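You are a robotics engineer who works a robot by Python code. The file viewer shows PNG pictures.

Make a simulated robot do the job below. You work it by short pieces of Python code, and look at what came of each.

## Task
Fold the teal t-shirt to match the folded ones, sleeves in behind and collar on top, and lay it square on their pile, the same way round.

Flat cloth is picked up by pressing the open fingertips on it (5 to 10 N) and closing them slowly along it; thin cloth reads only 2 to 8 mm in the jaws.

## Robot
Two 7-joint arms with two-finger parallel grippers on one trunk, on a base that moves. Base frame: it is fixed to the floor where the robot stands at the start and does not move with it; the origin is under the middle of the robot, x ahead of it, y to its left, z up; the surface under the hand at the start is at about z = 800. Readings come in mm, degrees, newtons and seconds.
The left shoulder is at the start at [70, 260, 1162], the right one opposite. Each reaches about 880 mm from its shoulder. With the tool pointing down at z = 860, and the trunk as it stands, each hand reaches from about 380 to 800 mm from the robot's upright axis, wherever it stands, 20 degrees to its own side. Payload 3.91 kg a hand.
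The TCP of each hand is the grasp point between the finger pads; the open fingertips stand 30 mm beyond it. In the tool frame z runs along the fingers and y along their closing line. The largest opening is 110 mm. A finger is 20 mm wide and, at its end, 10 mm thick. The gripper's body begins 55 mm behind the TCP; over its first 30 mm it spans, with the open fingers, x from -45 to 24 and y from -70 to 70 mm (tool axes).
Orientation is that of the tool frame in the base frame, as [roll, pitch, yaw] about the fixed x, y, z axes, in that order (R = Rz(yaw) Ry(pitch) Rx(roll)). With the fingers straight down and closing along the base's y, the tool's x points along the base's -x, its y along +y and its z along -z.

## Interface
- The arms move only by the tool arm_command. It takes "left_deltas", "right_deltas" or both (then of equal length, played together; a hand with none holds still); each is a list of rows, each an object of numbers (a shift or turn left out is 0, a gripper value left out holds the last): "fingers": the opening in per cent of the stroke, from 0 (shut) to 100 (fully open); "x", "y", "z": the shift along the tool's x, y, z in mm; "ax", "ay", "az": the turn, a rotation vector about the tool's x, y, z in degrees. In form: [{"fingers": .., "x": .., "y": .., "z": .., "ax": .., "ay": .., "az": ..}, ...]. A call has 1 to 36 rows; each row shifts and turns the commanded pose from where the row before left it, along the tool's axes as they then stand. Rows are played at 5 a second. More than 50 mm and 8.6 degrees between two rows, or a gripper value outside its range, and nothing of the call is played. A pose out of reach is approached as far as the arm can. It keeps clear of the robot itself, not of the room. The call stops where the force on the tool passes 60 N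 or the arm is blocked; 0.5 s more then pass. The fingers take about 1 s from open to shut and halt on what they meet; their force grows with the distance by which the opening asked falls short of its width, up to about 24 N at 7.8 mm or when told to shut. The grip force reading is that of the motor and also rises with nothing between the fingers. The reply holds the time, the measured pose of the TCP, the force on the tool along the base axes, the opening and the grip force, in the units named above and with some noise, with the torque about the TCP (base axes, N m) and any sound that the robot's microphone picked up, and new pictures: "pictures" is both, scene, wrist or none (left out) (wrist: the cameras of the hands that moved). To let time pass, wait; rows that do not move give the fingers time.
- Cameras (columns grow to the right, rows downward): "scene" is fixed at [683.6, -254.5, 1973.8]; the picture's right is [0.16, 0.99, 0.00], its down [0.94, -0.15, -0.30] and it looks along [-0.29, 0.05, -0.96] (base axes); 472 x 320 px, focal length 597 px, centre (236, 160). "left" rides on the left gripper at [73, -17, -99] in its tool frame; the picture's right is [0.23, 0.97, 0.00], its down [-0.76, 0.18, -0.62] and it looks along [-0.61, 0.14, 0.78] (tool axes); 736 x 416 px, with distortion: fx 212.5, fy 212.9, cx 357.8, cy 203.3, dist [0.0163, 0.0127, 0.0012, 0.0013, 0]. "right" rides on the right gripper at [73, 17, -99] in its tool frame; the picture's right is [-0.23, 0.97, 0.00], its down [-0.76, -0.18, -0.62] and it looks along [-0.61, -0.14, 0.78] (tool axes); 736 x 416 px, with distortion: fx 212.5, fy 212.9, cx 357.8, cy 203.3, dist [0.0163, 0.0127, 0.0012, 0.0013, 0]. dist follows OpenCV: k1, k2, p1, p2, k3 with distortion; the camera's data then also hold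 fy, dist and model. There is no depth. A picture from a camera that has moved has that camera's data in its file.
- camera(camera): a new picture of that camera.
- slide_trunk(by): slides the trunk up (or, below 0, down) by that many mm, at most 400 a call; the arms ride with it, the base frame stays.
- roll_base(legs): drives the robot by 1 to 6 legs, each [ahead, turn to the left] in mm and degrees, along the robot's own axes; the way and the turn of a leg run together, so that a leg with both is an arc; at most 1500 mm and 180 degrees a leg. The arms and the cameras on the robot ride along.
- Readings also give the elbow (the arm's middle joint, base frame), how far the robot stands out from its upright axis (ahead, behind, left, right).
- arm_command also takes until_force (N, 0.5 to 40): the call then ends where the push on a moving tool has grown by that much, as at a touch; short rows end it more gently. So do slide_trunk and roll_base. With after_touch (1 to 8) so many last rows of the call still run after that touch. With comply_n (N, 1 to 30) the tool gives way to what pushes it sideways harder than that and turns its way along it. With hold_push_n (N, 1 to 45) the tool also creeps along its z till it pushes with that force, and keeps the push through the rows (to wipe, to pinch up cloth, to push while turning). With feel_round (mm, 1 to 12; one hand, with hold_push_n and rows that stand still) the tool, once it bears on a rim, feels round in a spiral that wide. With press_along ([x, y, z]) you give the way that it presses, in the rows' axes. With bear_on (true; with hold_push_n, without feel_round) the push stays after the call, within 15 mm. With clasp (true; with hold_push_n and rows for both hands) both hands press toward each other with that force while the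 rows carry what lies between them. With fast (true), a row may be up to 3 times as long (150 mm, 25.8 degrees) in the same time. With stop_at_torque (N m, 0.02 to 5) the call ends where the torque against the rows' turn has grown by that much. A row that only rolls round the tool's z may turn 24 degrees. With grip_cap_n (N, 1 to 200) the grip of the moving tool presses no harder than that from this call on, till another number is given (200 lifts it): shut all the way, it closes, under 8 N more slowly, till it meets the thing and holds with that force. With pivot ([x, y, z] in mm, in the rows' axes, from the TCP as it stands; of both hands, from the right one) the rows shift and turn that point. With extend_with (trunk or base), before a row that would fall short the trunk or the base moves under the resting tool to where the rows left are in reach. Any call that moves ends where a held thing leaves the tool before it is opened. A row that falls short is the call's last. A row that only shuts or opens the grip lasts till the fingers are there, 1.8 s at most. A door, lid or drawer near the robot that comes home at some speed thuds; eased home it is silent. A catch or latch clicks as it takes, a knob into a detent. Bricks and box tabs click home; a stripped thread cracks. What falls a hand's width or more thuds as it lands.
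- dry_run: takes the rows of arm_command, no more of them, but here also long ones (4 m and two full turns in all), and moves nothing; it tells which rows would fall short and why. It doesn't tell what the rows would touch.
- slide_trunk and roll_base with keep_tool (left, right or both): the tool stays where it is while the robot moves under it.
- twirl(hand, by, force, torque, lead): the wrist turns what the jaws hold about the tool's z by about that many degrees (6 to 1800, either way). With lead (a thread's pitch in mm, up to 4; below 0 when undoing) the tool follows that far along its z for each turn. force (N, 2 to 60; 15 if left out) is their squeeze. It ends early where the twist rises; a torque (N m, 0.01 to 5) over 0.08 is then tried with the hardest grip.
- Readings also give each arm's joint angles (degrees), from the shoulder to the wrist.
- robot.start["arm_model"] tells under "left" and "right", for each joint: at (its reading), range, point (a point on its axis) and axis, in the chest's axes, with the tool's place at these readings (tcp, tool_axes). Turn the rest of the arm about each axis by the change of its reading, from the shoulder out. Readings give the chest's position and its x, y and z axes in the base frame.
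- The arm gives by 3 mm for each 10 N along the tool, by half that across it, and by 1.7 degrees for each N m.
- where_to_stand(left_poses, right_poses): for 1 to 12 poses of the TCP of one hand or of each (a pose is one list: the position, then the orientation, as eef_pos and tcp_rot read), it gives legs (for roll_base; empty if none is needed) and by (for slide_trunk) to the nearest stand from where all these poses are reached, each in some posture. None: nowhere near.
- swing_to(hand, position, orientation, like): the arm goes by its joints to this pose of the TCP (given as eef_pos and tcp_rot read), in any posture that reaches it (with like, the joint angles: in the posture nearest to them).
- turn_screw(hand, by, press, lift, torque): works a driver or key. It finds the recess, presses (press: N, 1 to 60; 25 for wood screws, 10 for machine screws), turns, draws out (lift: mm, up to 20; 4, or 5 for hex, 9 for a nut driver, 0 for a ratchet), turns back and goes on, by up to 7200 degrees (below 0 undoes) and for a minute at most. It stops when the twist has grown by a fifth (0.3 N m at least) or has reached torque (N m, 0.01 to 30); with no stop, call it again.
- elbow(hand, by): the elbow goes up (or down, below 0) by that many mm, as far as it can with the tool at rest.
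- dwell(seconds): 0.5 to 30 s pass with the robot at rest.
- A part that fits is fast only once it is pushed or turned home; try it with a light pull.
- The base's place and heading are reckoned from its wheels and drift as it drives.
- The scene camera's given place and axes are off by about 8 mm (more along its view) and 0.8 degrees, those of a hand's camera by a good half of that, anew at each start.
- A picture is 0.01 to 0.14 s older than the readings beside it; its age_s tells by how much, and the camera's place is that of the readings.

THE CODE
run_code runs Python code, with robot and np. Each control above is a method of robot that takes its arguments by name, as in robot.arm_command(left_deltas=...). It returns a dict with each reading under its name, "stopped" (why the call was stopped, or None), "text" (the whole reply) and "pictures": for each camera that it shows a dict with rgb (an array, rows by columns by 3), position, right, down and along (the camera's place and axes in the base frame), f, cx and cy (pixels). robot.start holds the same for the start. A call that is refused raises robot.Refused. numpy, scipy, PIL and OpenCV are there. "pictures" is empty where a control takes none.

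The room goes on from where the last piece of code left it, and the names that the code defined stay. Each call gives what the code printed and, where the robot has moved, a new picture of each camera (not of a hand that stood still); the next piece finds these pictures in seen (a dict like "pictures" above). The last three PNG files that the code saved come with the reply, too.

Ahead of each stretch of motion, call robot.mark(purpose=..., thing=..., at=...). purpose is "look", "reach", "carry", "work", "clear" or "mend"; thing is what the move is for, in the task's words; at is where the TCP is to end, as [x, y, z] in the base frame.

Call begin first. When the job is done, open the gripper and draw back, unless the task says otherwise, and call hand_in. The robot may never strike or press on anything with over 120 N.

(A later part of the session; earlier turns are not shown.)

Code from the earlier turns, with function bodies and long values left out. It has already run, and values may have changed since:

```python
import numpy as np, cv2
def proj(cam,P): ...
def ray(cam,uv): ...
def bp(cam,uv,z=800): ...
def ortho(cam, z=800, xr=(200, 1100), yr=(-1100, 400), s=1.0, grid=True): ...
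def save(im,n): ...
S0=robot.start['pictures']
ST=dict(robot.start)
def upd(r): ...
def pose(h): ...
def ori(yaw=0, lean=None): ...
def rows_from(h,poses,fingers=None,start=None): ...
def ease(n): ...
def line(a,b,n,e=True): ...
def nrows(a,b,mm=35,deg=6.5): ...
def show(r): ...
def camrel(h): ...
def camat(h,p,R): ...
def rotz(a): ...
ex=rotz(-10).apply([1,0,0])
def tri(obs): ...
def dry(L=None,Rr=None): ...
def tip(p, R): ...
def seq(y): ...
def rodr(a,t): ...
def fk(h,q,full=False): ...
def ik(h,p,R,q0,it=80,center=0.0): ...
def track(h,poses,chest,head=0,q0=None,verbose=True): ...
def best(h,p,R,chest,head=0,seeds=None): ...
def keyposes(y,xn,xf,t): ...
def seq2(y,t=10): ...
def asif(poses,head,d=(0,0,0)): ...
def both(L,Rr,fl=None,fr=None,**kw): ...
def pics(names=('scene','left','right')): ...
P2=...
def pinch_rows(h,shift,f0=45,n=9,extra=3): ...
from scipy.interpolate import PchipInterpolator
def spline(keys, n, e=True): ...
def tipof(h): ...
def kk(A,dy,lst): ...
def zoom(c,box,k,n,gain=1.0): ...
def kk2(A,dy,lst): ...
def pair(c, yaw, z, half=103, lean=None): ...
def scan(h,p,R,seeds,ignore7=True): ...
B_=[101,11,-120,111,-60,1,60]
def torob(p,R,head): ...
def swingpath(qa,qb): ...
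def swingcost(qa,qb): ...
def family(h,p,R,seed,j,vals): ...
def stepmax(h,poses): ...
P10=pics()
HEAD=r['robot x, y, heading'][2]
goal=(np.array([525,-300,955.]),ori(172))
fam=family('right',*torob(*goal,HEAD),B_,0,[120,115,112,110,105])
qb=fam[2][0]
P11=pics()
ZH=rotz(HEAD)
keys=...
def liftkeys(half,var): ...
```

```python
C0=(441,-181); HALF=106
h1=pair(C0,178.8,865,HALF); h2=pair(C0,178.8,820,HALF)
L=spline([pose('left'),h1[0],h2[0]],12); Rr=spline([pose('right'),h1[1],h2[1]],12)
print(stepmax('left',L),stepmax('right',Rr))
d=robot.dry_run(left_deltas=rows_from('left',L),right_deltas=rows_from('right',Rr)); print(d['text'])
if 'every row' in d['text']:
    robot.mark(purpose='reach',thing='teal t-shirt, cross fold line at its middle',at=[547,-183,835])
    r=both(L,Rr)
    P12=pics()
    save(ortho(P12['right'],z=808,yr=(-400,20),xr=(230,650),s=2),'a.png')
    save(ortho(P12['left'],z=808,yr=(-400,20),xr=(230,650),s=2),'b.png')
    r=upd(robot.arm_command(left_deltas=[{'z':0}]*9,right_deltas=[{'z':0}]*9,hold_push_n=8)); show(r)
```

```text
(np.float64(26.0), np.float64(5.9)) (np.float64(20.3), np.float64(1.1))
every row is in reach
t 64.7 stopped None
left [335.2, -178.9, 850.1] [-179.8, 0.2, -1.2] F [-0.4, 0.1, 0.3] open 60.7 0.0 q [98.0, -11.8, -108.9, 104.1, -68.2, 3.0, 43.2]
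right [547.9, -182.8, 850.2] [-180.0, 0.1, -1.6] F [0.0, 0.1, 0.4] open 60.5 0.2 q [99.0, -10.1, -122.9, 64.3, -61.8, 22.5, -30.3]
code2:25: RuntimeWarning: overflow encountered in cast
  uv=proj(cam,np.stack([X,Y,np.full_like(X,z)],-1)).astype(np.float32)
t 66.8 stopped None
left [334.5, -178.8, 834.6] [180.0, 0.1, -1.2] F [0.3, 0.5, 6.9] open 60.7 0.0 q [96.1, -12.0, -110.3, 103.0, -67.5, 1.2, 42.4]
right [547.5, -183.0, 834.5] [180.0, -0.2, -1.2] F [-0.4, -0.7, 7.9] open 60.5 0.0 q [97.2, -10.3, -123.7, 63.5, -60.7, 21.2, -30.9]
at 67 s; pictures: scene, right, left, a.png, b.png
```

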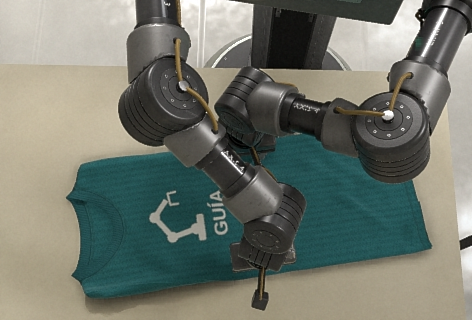

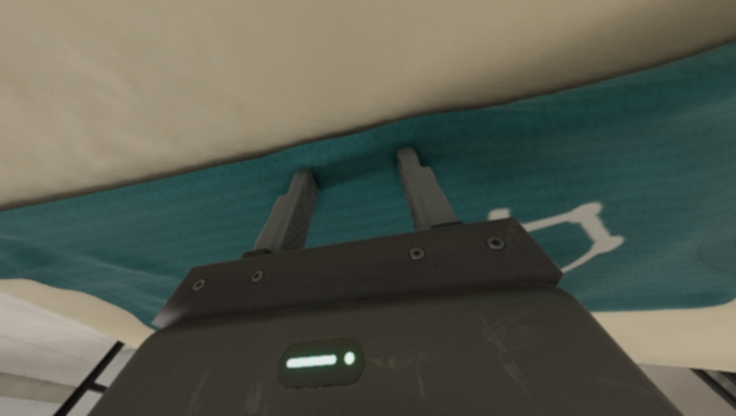

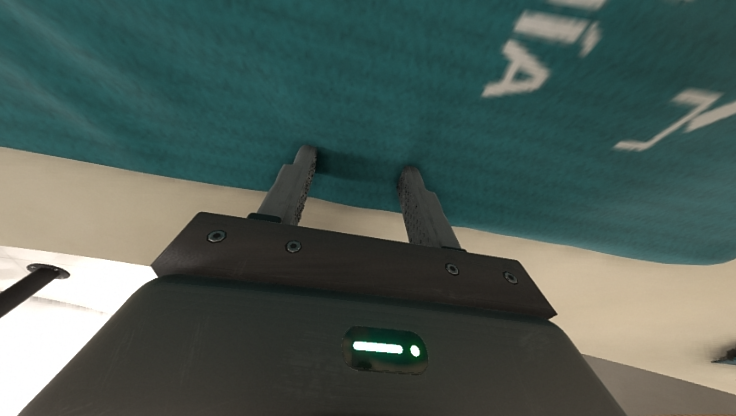

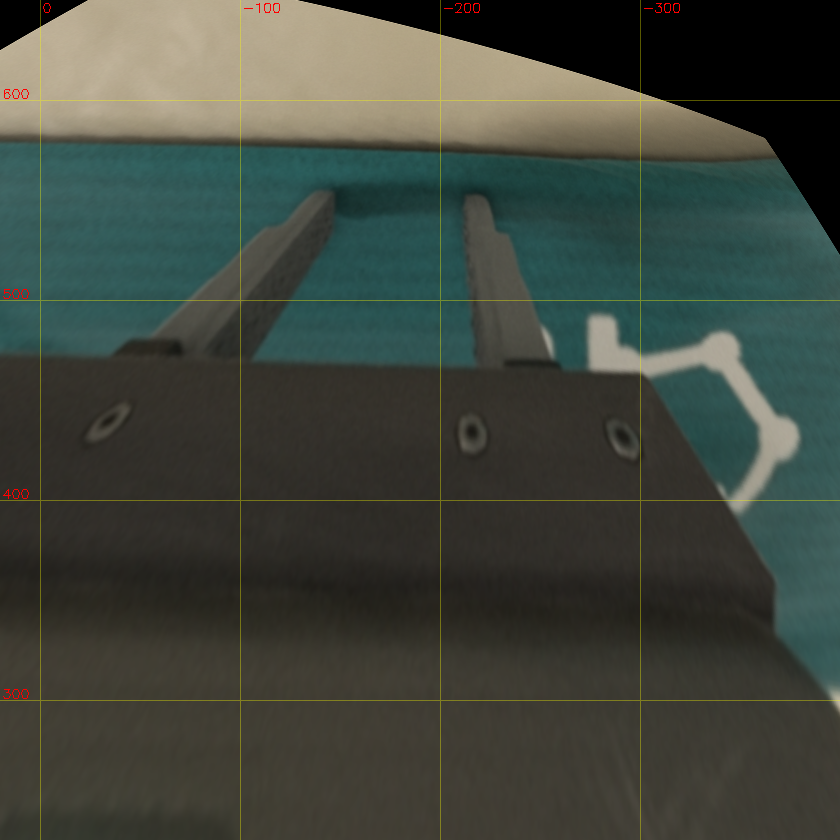

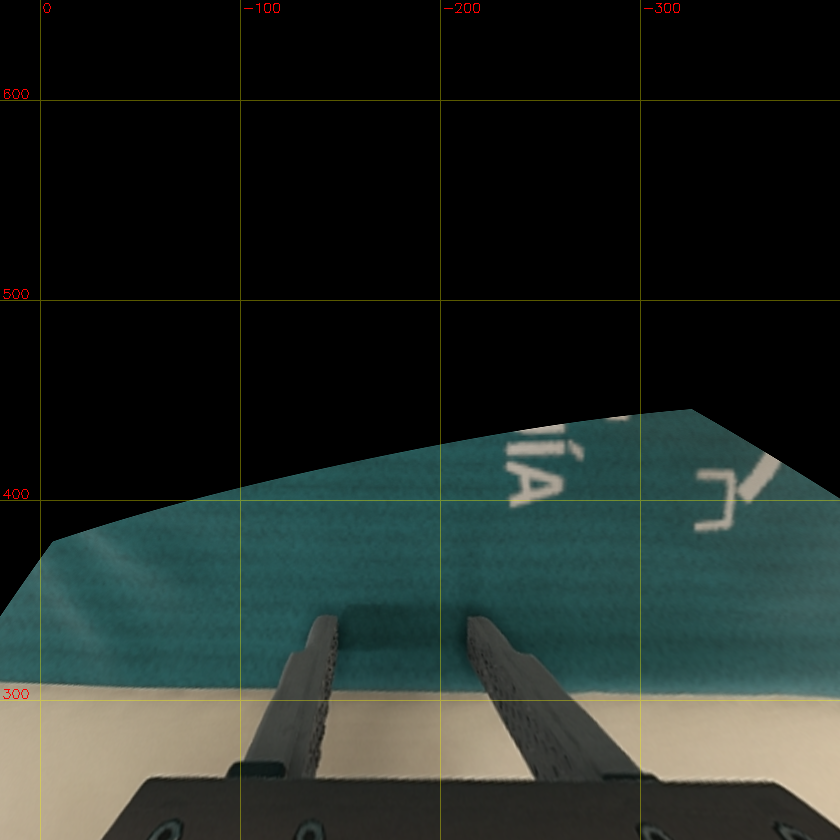

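```python
robot.mark(purpose='reach',thing='teal t-shirt, pinch the cross fold line',at=[547,-183,835])
r=upd(robot.arm_command(left_deltas=pinch_rows('left',(0,0,0),55,11,4),right_deltas=pinch_rows('right',(0,0,0),55,11,4),hold_push_n=8)); show(r)
P13=pics()
zoom(P13['left'],(220,40,500,260),3.5,'a.png',1.3); zoom(P13['right'],(220,40,500,260),3.5,'b.png',1.3)
```

```text
t 71.8 stopped None
left [334.2, -178.4, 834.8] [179.7, -0.2, -1.2] F [0.8, 0.3, 8.0] open 8.3 23.5 q [96.1, -12.0, -110.2, 103.4, -67.6, 0.7, 42.8]
right [546.7, -182.4, 834.7] [-179.6, -0.3, -1.2] F [0.2, 0.6, 7.0] open 8.1 22.5 q [97.2, -9.9, -123.2, 64.0, -60.6, 20.9, -30.8]
at 72 s; pictures: scene, right, left, a.png, b.png
```

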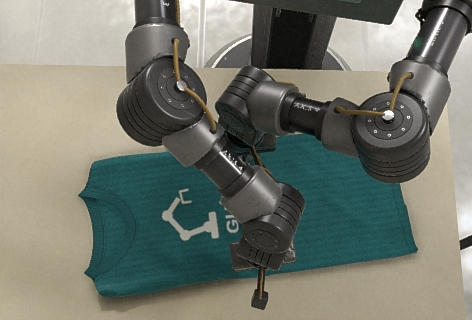

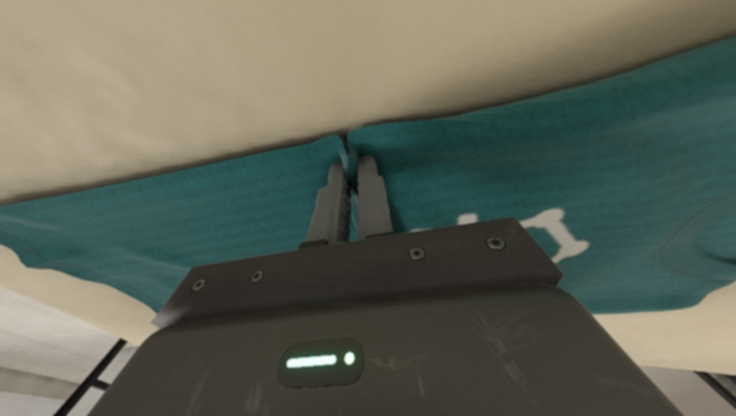

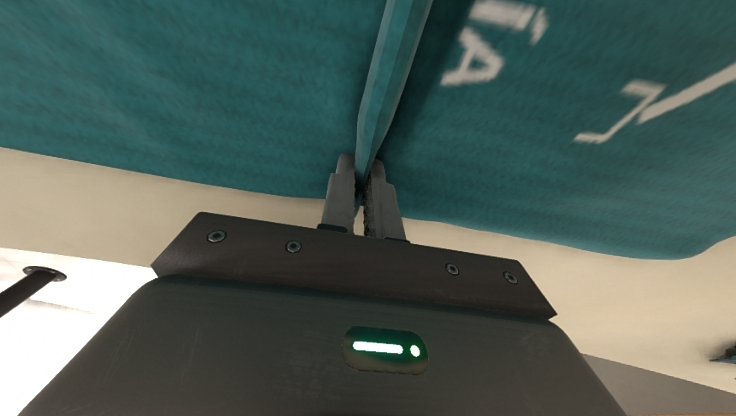

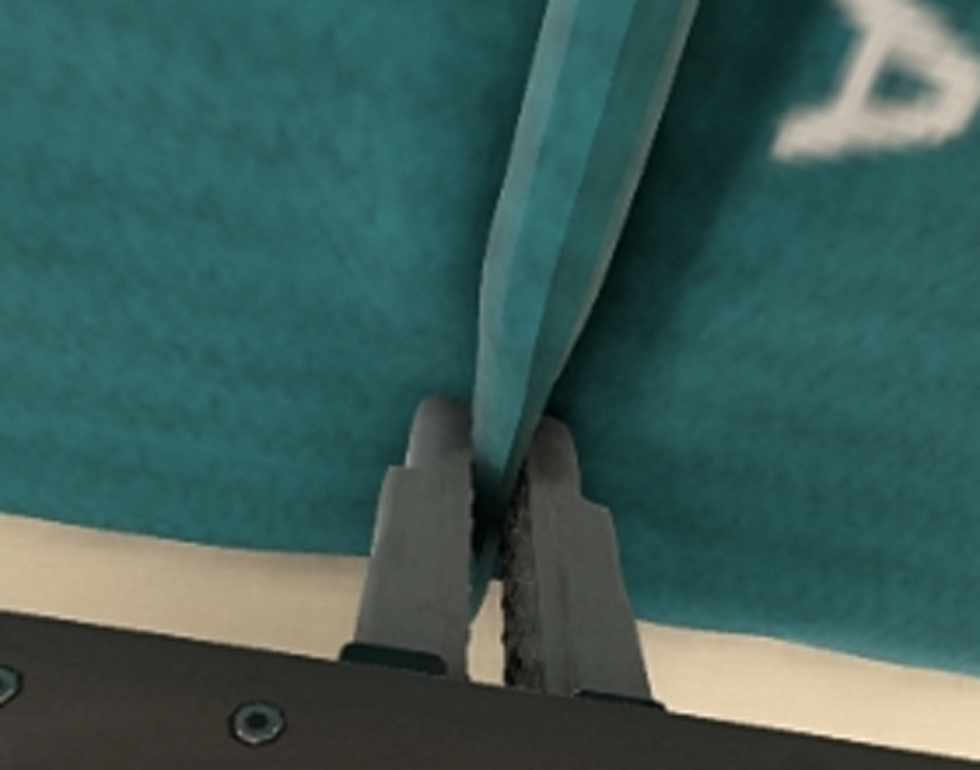

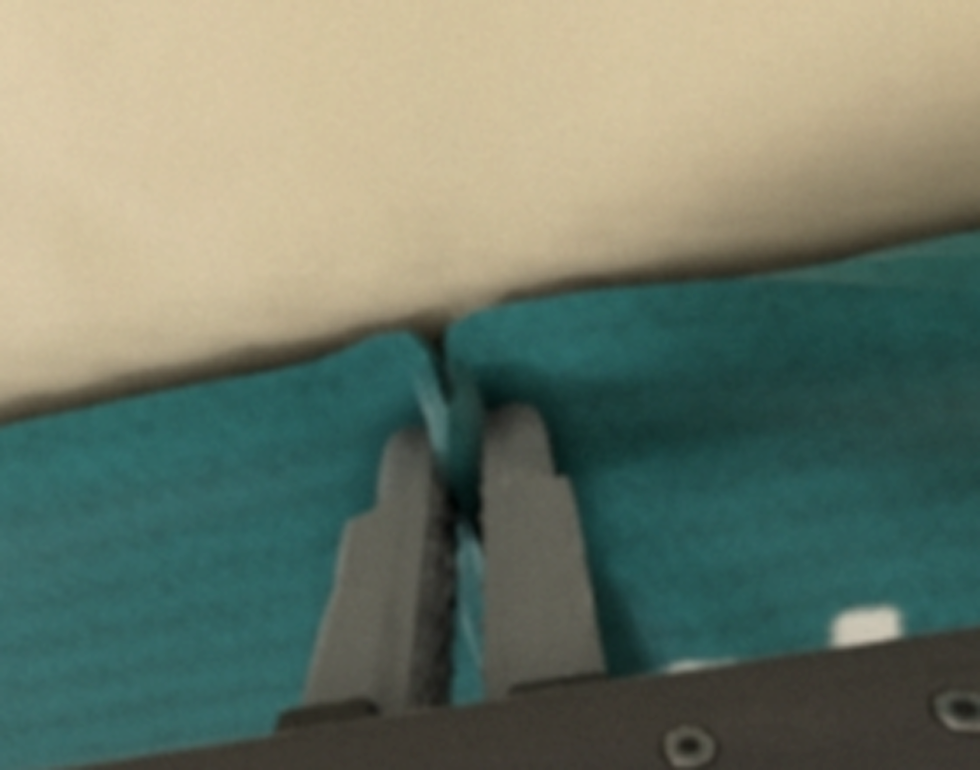

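```python
def pairpath(keys,n,half,e=True):
    # keys: (x,y,z,yaw,tilt); tilt leans the wrists along the hands' -y axis (away from the hanging shirt's front)
    K=np.array(keys,float); dK=np.diff(K,axis=0)
    s=np.r_[0,np.cumsum(np.linalg.norm(dK[:,:3],axis=1)+2.6*np.abs(dK[:,3])+2*np.abs(dK[:,4])+1e-3)]
    f=PchipInterpolator(s/s[-1],K); out=[]
    for t in (ease(n) if e else np.arange(1,n+1)/n):
        out.append(pairk(f(t),half))
    return [o[0] for o in out],[o[1] for o in out]
def pairk(k,half):
    x,y,z,yaw,tl=k; ax=rotz(yaw-90).apply([0,1,0])
    return pair((x,y),yaw,z,half,lean=ax*tl)
a,b=tipof('left'),tipof('right'); c=(a+b)/2; HALF=np.linalg.norm(a-b)/2; print(c,HALF)
cc=ZH.apply([340,0,0])
keys=[(c[0],c[1],c[2],178.9,0),(441,-186,900,178.8,0),(441,-190,1000,177,0),(438,-187,1070,170,0),(432,-183,1130,159,0),(423,-175,1180,143,0),(388,-152,1212,107,0),(cc[0],cc[1],1215,90+HEAD,0)]
L,Rr=pairpath(keys,34,HALF+0.5)
print(stepmax('left',L),stepmax('right',Rr))
d=robot.dry_run(left_deltas=rows_from('left',L),right_deltas=rows_from('right',Rr)); print(d['text'])
if 'every row' in d['text']:
    robot.mark(purpose='work',thing='teal t-shirt, fold it in half by lifting its middle',at=Rr[-1][0].tolist())
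    r=both(L,Rr)
    P14=pics()
    zoom(P14['scene'],(100,0,420,220),3.5,'a.png',1.3); zoom(P14['left'],(220,0,500,260),3.5,'b.png',1.3); zoom(P14['right'],(220,0,500,260),3.5,'c.png',1.3)
```

```text
[ 440.58141615 -180.37656759  804.75086815] 106.29555879294043
(np.float64(23.6), np.float64(7.1)) (np.float64(23.6), np.float64(7.1))
every row is in reach
t 79.1 stopped None
left [358.5, -14.0, 1242.4] [179.9, 0.1, -109.1] F [-0.3, -0.2, -0.5] open 7.8 22.1 q [156.5, 17.8, -105.3, 115.3, -64.1, 59.4, -76.7]
right [287.1, -212.2, 1242.0] [-179.9, -0.5, -109.4] F [0.3, 0.2, 0.0] open 7.4 21.9 q [153.6, 17.9, -100.5, 115.0, -69.7, 58.4, 102.2]
at 79 s; pictures: scene, right, left, a.png, b.png, c.png
```

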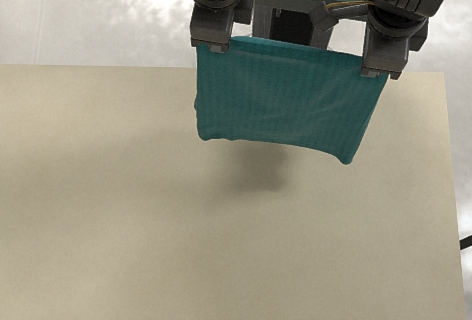

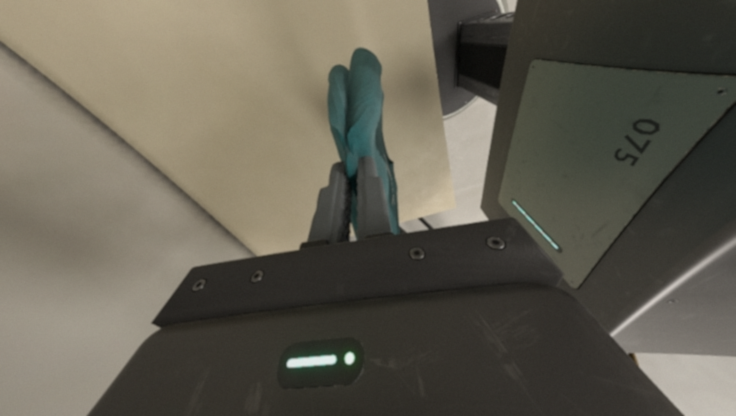

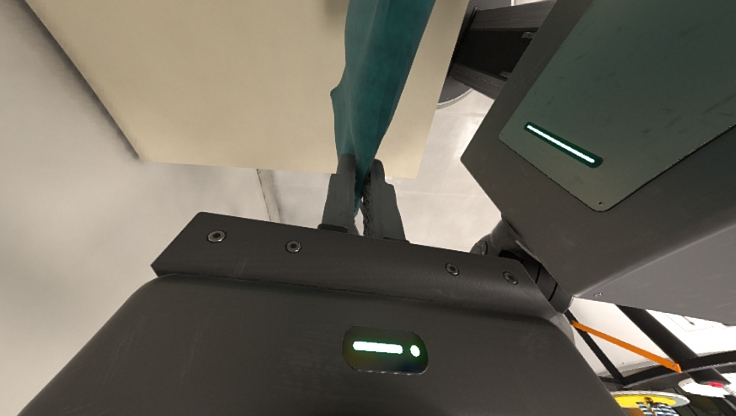

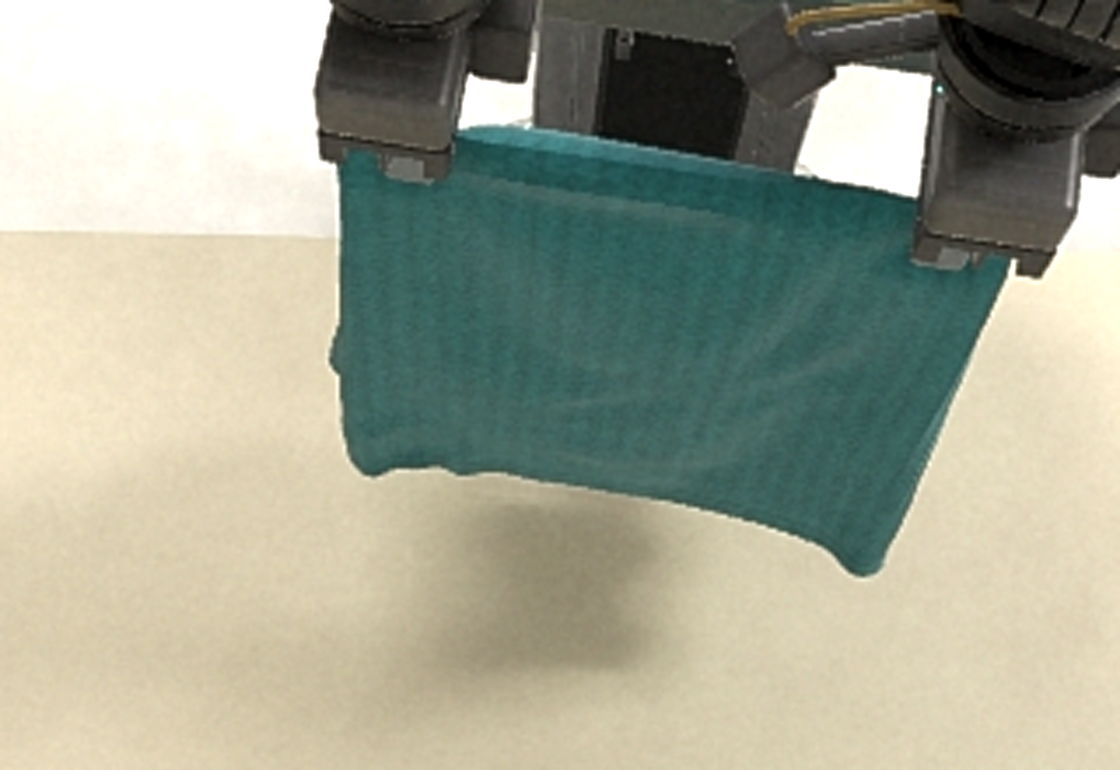

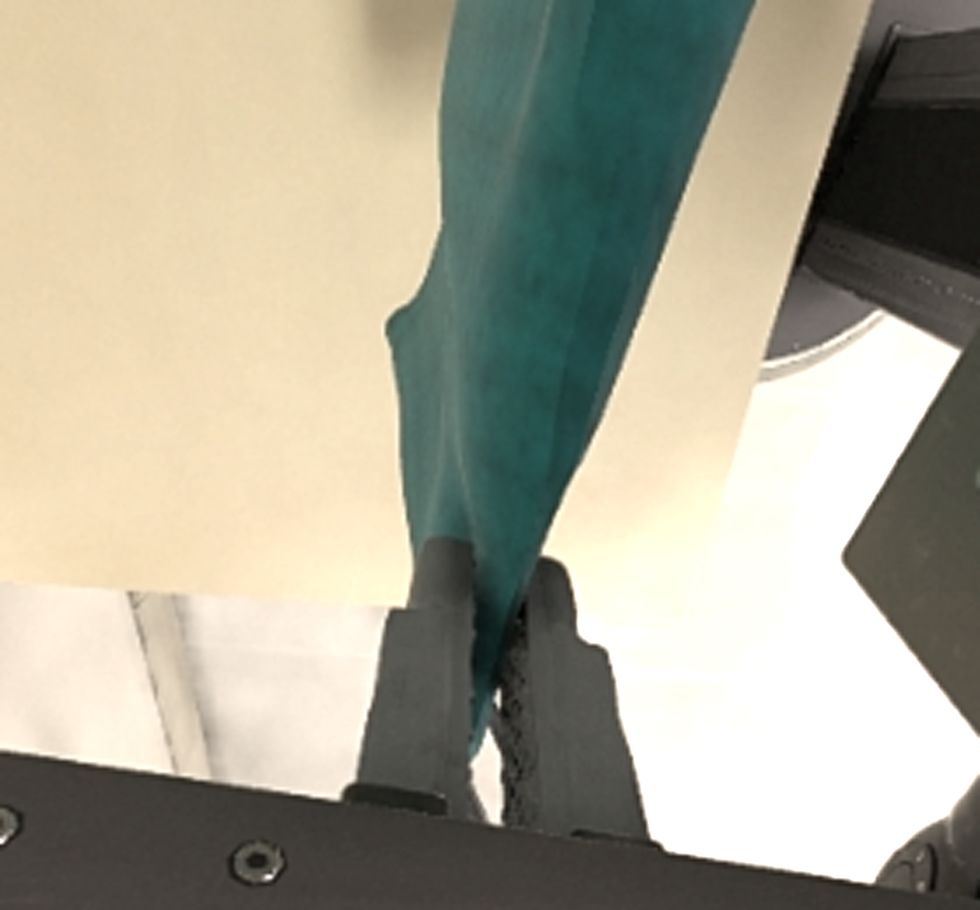

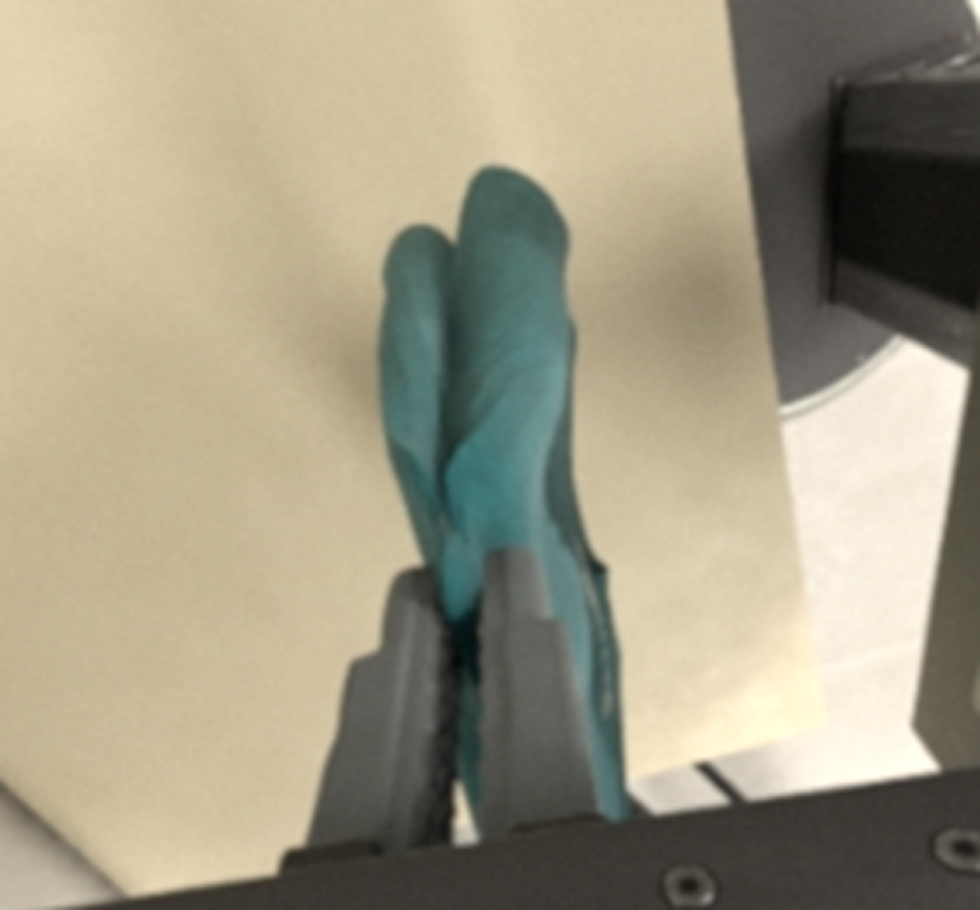

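```python
print('chest corner',tri([(P14['right'],(482,207)),(P14['left'],(461,158))]), rotz(-HEAD).apply(tri([(P14['right'],(482,207)),(P14['left'],(461,158))])[0]))
def ortho_f(c):
    im=ortho(c,z=0,xr=(-1600,600),yr=(-2400,600),s=0.3,grid=False)
    for x in range(-1500,601,500):
        r_=int((600-x)*0.3); cv2.line(im,(0,r_),(im.shape[1],r_),(255,255,0),1); cv2.putText(im,str(x),(2,r_-2),0,0.45,(255,0,0),1)
    for y in range(-2000,601,500):
        c_=int((600-y)*0.3); cv2.line(im,(c_,0),(c_,im.shape[0]),(255,255,0),1); cv2.putText(im,str(y),(c_+2,12),0,0.45,(255,0,0),1)
    return im
import warnings; warnings.filterwarnings('ignore')
save(ortho_f(P11['left']),'a.png'); save(ortho_f(P11['right']),'b.png'); save(ortho_f(P2['right']),'c.png')
```

```text
chest corner (array([180.2, 110.1, 982.4]), [array([-0.4, -0.1]), array([0.4, 0.2])]) [133.39778234 163.70425061 982.4       ]
at 79 s; pictures: a.png, b.png, c.png
```

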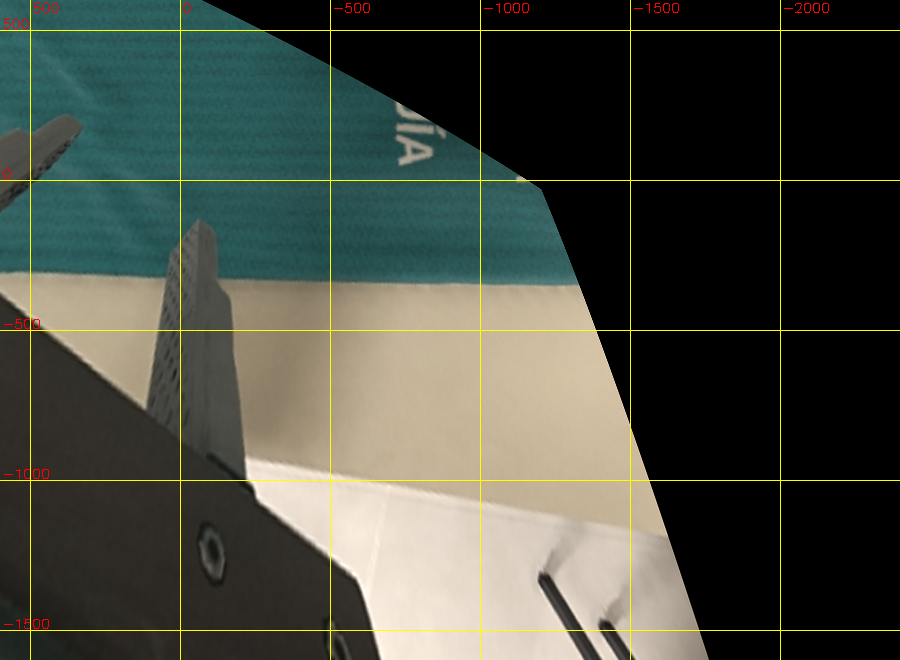

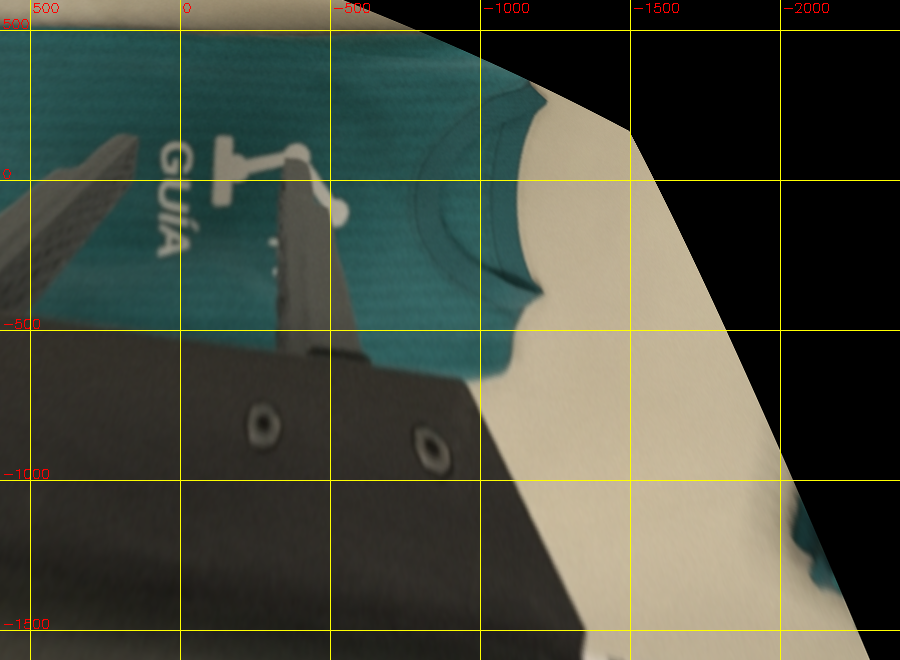

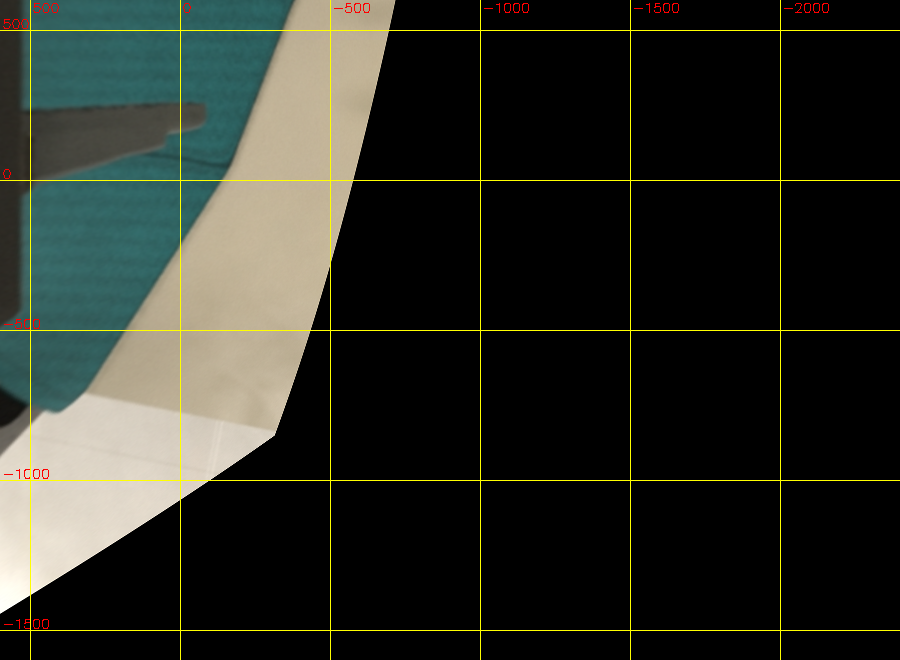

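```python
zoom(P14['right'],(400,0,600,160),5,'a.png',1.3)
save(ortho(S0['left'],z=0,xr=(-400,1600),yr=(0,2400),s=0.4),'b.png')
save(ortho(P10['left'],z=0,xr=(-1200,800),yr=(0,2400),s=0.4),'c.png')
ZI=rotz(-HEAD)
for z in(200,250,300,350): print(z,[ZI.apply(bp(P14['right'],uv,z)).round()[:2].tolist() for uv in[(459,23),(457,85),(443,118),(475,97)]])
```

```text
200 [[-74.0, -117.0], [-82.0, 107.0], [-22.0, 245.0], [-169.0, 181.0]]
250 [[-56.0, -120.0], [-64.0, 95.0], [-7.0, 227.0], [-147.0, 165.0]]
300 [[-39.0, -122.0], [-47.0, 82.0], [8.0, 208.0], [-126.0, 149.0]]
350 [[-21.0, -125.0], [-29.0, 70.0], [23.0, 190.0], [-104.0, 134.0]]
at 79 s; pictures: a.png, b.png, c.png
```

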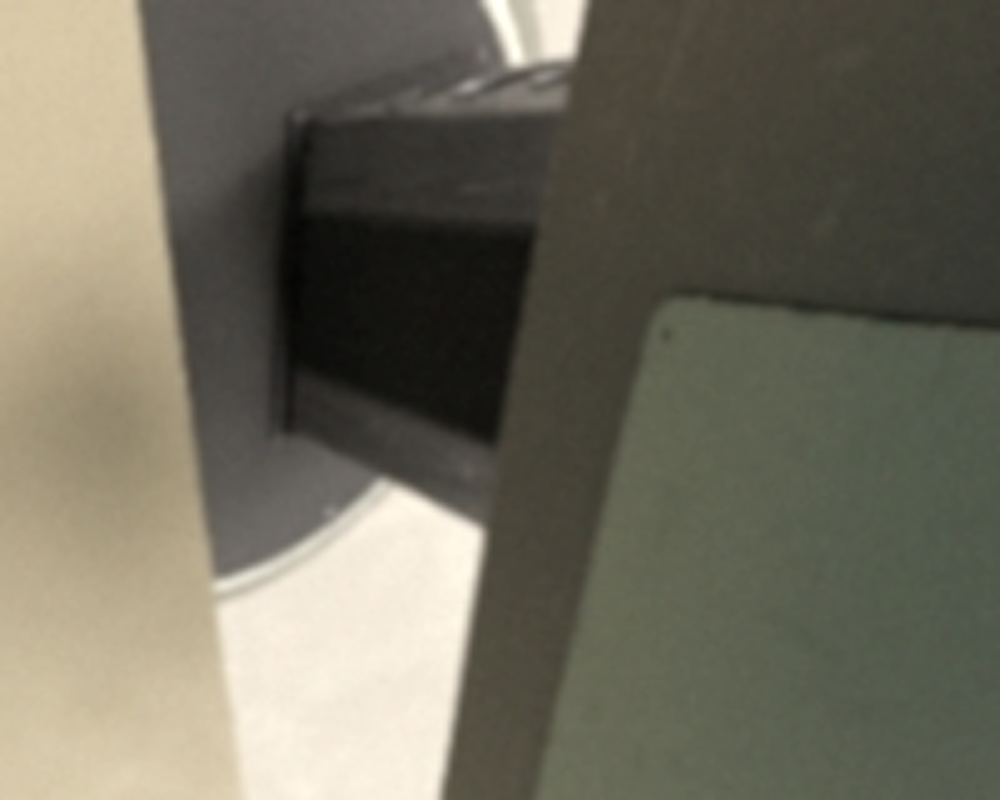

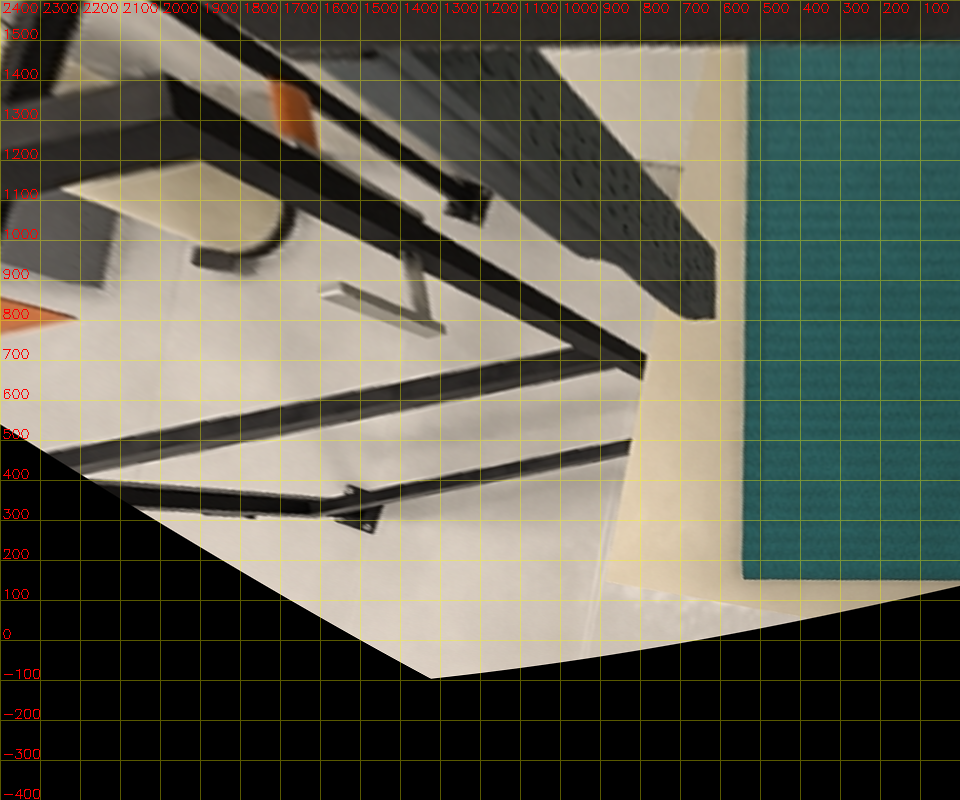

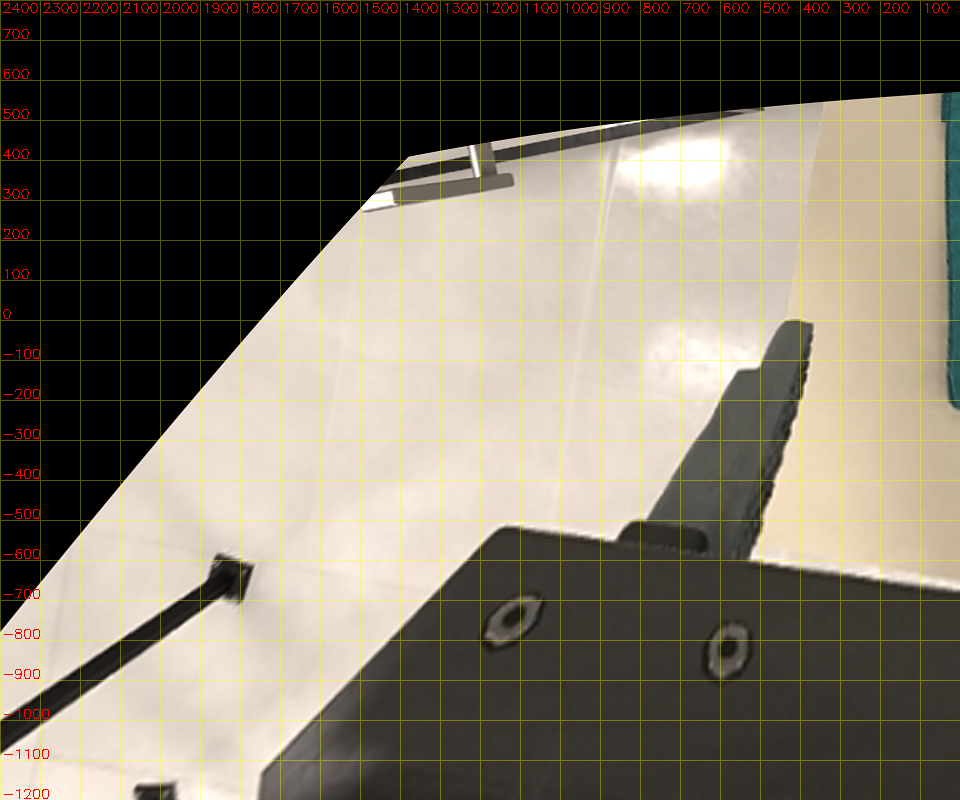

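```python
from scipy.optimize import fsolve
def run_legs(st,legs):
    x,y,h=st
    for a,t in legs:
        k=np.sinc(t/360.); x+=a*k*np.cos(np.radians(h+t/2)); y+=a*k*np.sin(np.radians(h+t/2)); h+=t
    return np.array([x,y,h])
st=np.array(ST['robot x, y, heading']); tgt=np.array([431,-941])-640*ex[:2]
def legs_of(v): return [[-140,v[0]],[v[1],0],[120,-10-st[2]-v[0]]]
v=fsolve(lambda v:run_legs(st,legs_of(v))[:2]-tgt,[-85,850]); legs=[[float(a),float(b)] for a,b in legs_of(v)]
print(st,tgt,legs,[run_legs(st,legs[:i]).round() for i in(1,2,3)])
robot.mark(purpose='carry',thing='folded teal t-shirt to the pile',at=[120,-995,1242])
r=upd(robot.roll_base(legs=legs)); show(r); print(r['robot x, y, heading'],r['chest position'])
P15=pics()
save(ortho(P15['right'],z=839,yr=(-1250,-600),xr=(-100,550),s=1.5),'a.png')
save(ortho(P15['left'],z=839,yr=(-1250,-600),xr=(-100,550),s=1.5),'b.png')
```

```text
[ -1.5  -1.8 -19.4] [-199.27696193 -829.86516629] [[-140.0, -83.5321381437366], [872.8532845608866, 0.0], [120.0, 92.93213814373661]] [array([ -63.,  110., -103.]), array([-259., -740., -103.]), array([-199., -830.,  -10.])]
t 91.9 stopped None
left [130.6, -787.6, 1242.0] [179.8, 0.0, -101.3] F [-0.1, 0.1, -0.9] open 7.4 22.2 q [156.4, 17.8, -105.2, 115.3, -64.2, 59.4, -76.7]
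right [87.4, -993.9, 1241.8] [179.9, -0.1, -101.4] F [-0.1, 0.2, -0.4] open 6.9 21.0 q [153.3, 18.2, -100.2, 115.1, -69.6, 58.4, 102.4]
[-224.9, -820.8, -11.4] [-226.1, -823.3, 1161.8]
at 92 s; pictures: scene, right, left, a.png, b.png
```

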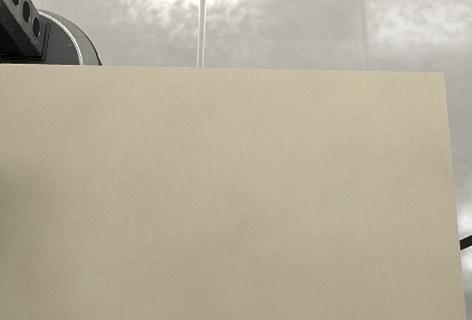

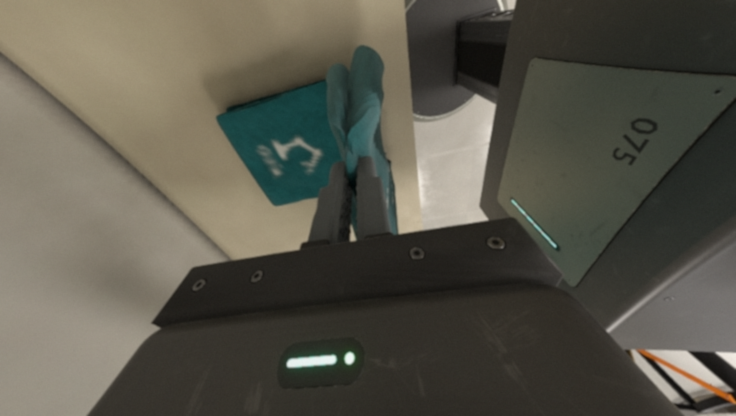

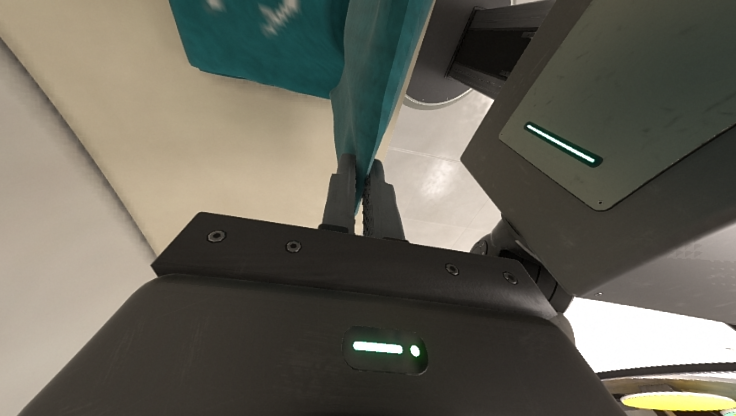

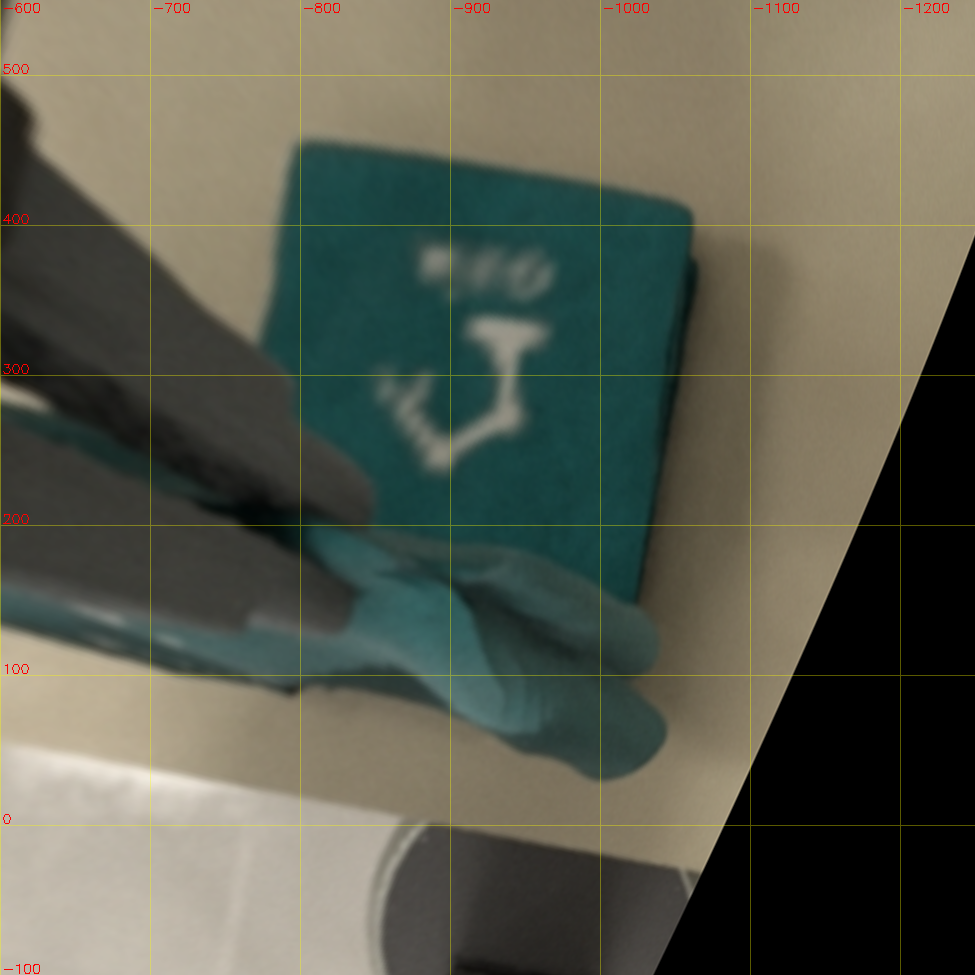

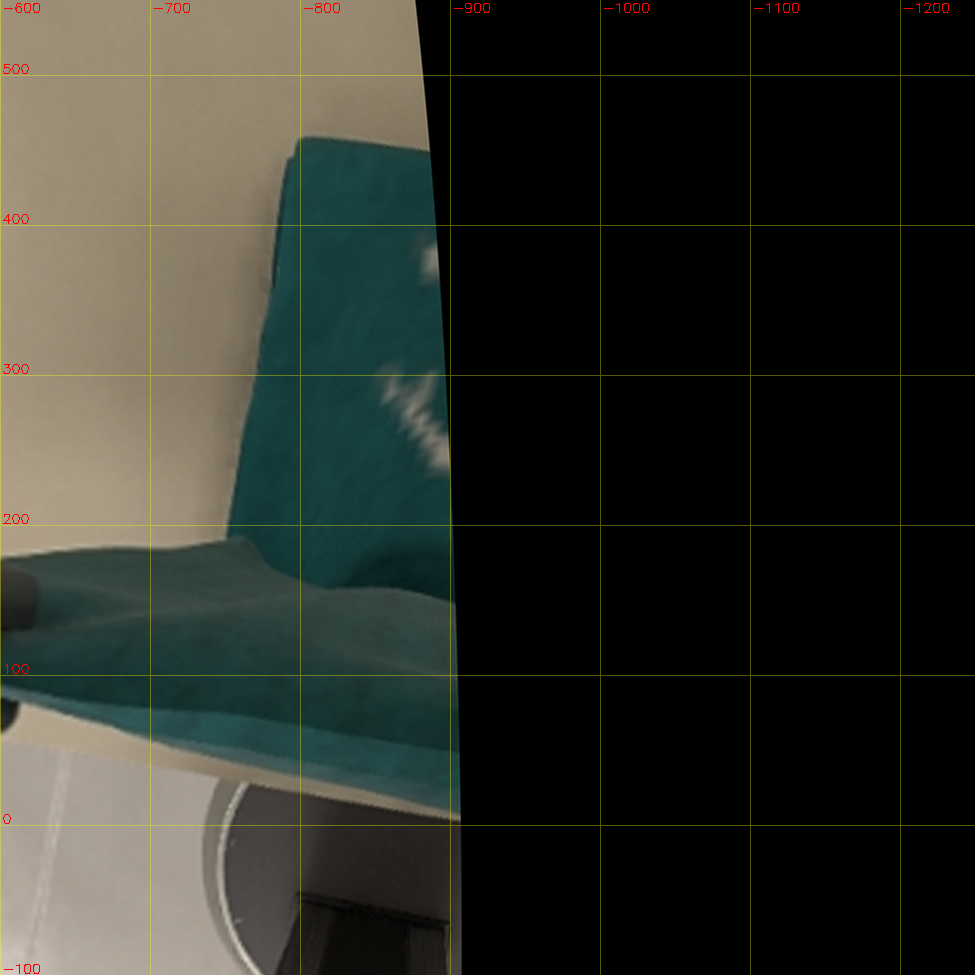

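```python
PF=np.array([436,-929.]); PA=-9.8; pe=rotz(PA).apply([1,0,0])[:2]
a,b=tipof('left'),tipof('right'); c=(a+b)/2; print(c,np.linalg.norm(a-b)/2,(c[:2]-PF)@pe)
def K(t,z,tl): p=PF+t*pe; return (p[0],p[1],z,90+PA,tl)
yaw0=np.degrees(np.arctan2(*(a-b)[[1,0]])); print(yaw0)
def laykeys(TL): return [(c[0],c[1],c[2],yaw0,0),K(-385,1196,0),K(-404,1165,0),K(-372,1134,0),K(-250,1040,TL*0.2),K(-130,945,TL*0.6),K(-50,884,TL),K(-26,863,TL),K(-23,855,TL)]
def relposes(TL): return [pairk(K(t,z,tl),HALF) for t,z,tl in[(-20,856,TL),(-15,858,TL),(-9,862,TL),(-3,873,TL),(0,895,TL*0.8),(-15,930,TL*0.4)]]
for TL in(10,6,0):
    L,Rr=pairpath(laykeys(TL),30,HALF+0.5); rp=relposes(TL)
    print(TL,stepmax('left',L),stepmax('right',Rr)); dry(L+[p[0] for p in rp],Rr+[p[1] for p in rp])
```

```text
[ 108.91781717 -890.76022904 1211.90013708] 105.413241042061 -328.8181386796817
78.18727769407907
10 (np.float64(24.9), np.float64(1.0)) (np.float64(24.9), np.float64(1.0))
left hand would fall short: row 33, 34 (row 33: joint 3 at its end (1 is at the shoulder); short by 8.0 mm and 0.0 degrees; another posture of the arm reaches the last pose; with extend_with the robot looks for a place from which the rows are in reach)
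right hand would fall short: row 29, 30, 32, 33, 34 (row 29: joint 3 at its end (1 is at the shoulder); short by 7.0 mm and 0.0 degrees; another posture of the arm reaches the last pose; with extend_with the robot looks for a place from which the rows are in reach)
6 (np.float64(24.9), np.float64(0.6)) (np.float64(24.9), np.float64(0.6))
right hand would fall short: row 33, 34 (row 33: joint 3 at its end (1 is at the shoulder); short by 7.0 mm and 0.0 degrees; another posture of the arm reaches the last pose; with extend_with the robot looks for a place from which the rows are in reach)
0 (np.float64(24.8), np.float64(0.5)) (np.float64(24.8), np.float64(0.5))
every row is in reach
at 93 s; pictures: scene
```

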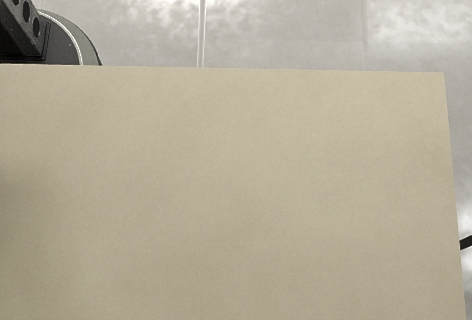

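```python
robot.mark(purpose='carry',thing='folded teal t-shirt onto the pile',at=[400,-1029,885])
r=upd(robot.roll_base(legs=[[35,0]],keep_tool='both')); show(r); print(r['robot x, y, heading'])
P16=pics(('right','left'))
save(ortho(P16['right'],z=839,yr=(-1250,-600),xr=(-100,550),s=1.5),'c.png')
a,b=tipof('left'),tipof('right'); c=(a+b)/2; yaw0=np.degrees(np.arctan2(*(a-b)[[1,0]]))
TL=10; L,Rr=pairpath(laykeys(TL),32,HALF+0.5); rp=relposes(TL)
d=robot.dry_run(left_deltas=rows_from('left',L+[p[0] for p in rp[2:]]),right_deltas=rows_from('right',Rr+[p[1] for p in rp[2:]])); print(d['text'])
if 'every row' in d['text'] and r['stopped'] is None and min(r['left_opening'],r['right_opening'])>5:
    r=both(L,Rr)
    P17=pics(('right','left'))
    save(ortho(P17['right'],z=852,yr=(-1150,-650),xr=(0,550),s=1.6),'a.png')
    save(ortho(P17['left'],z=852,yr=(-1150,-650),xr=(0,550),s=1.6),'b.png')
```

```text
t 94.4 stopped None
left [130.9, -787.3, 1242.1] [179.8, 0.0, -101.3] F [-0.3, 0.2, -0.5] open 7.4 20.8 q [157.0, 20.2, -99.3, 120.8, -62.4, 60.6, -68.6]
right [88.1, -993.8, 1241.3] [-180.0, -0.1, -101.2] F [-0.1, 0.0, -0.5] open 6.9 20.8 q [153.5, 20.2, -94.2, 120.7, -67.7, 59.7, 110.7]
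[-194.1, -827.4, -11.5]
every row is in reach
t 101.8 stopped None
left [431.8, -819.2, 894.2] [169.7, -0.1, -99.7] F [-6.1, 2.0, 18.1] open 9.2 24.2 q [103.6, 1.0, -132.3, 59.5, -64.6, 41.6, -119.3]
right [396.0, -1028.5, 894.3] [170.1, 0.0, -99.9] F [-5.7, 2.3, 17.1] open 7.4 21.2 q [101.9, -8.6, -135.6, 49.4, -64.8, 47.5, 58.3]
at 102 s; pictures: scene, right, left, c.png, a.png, b.png
```

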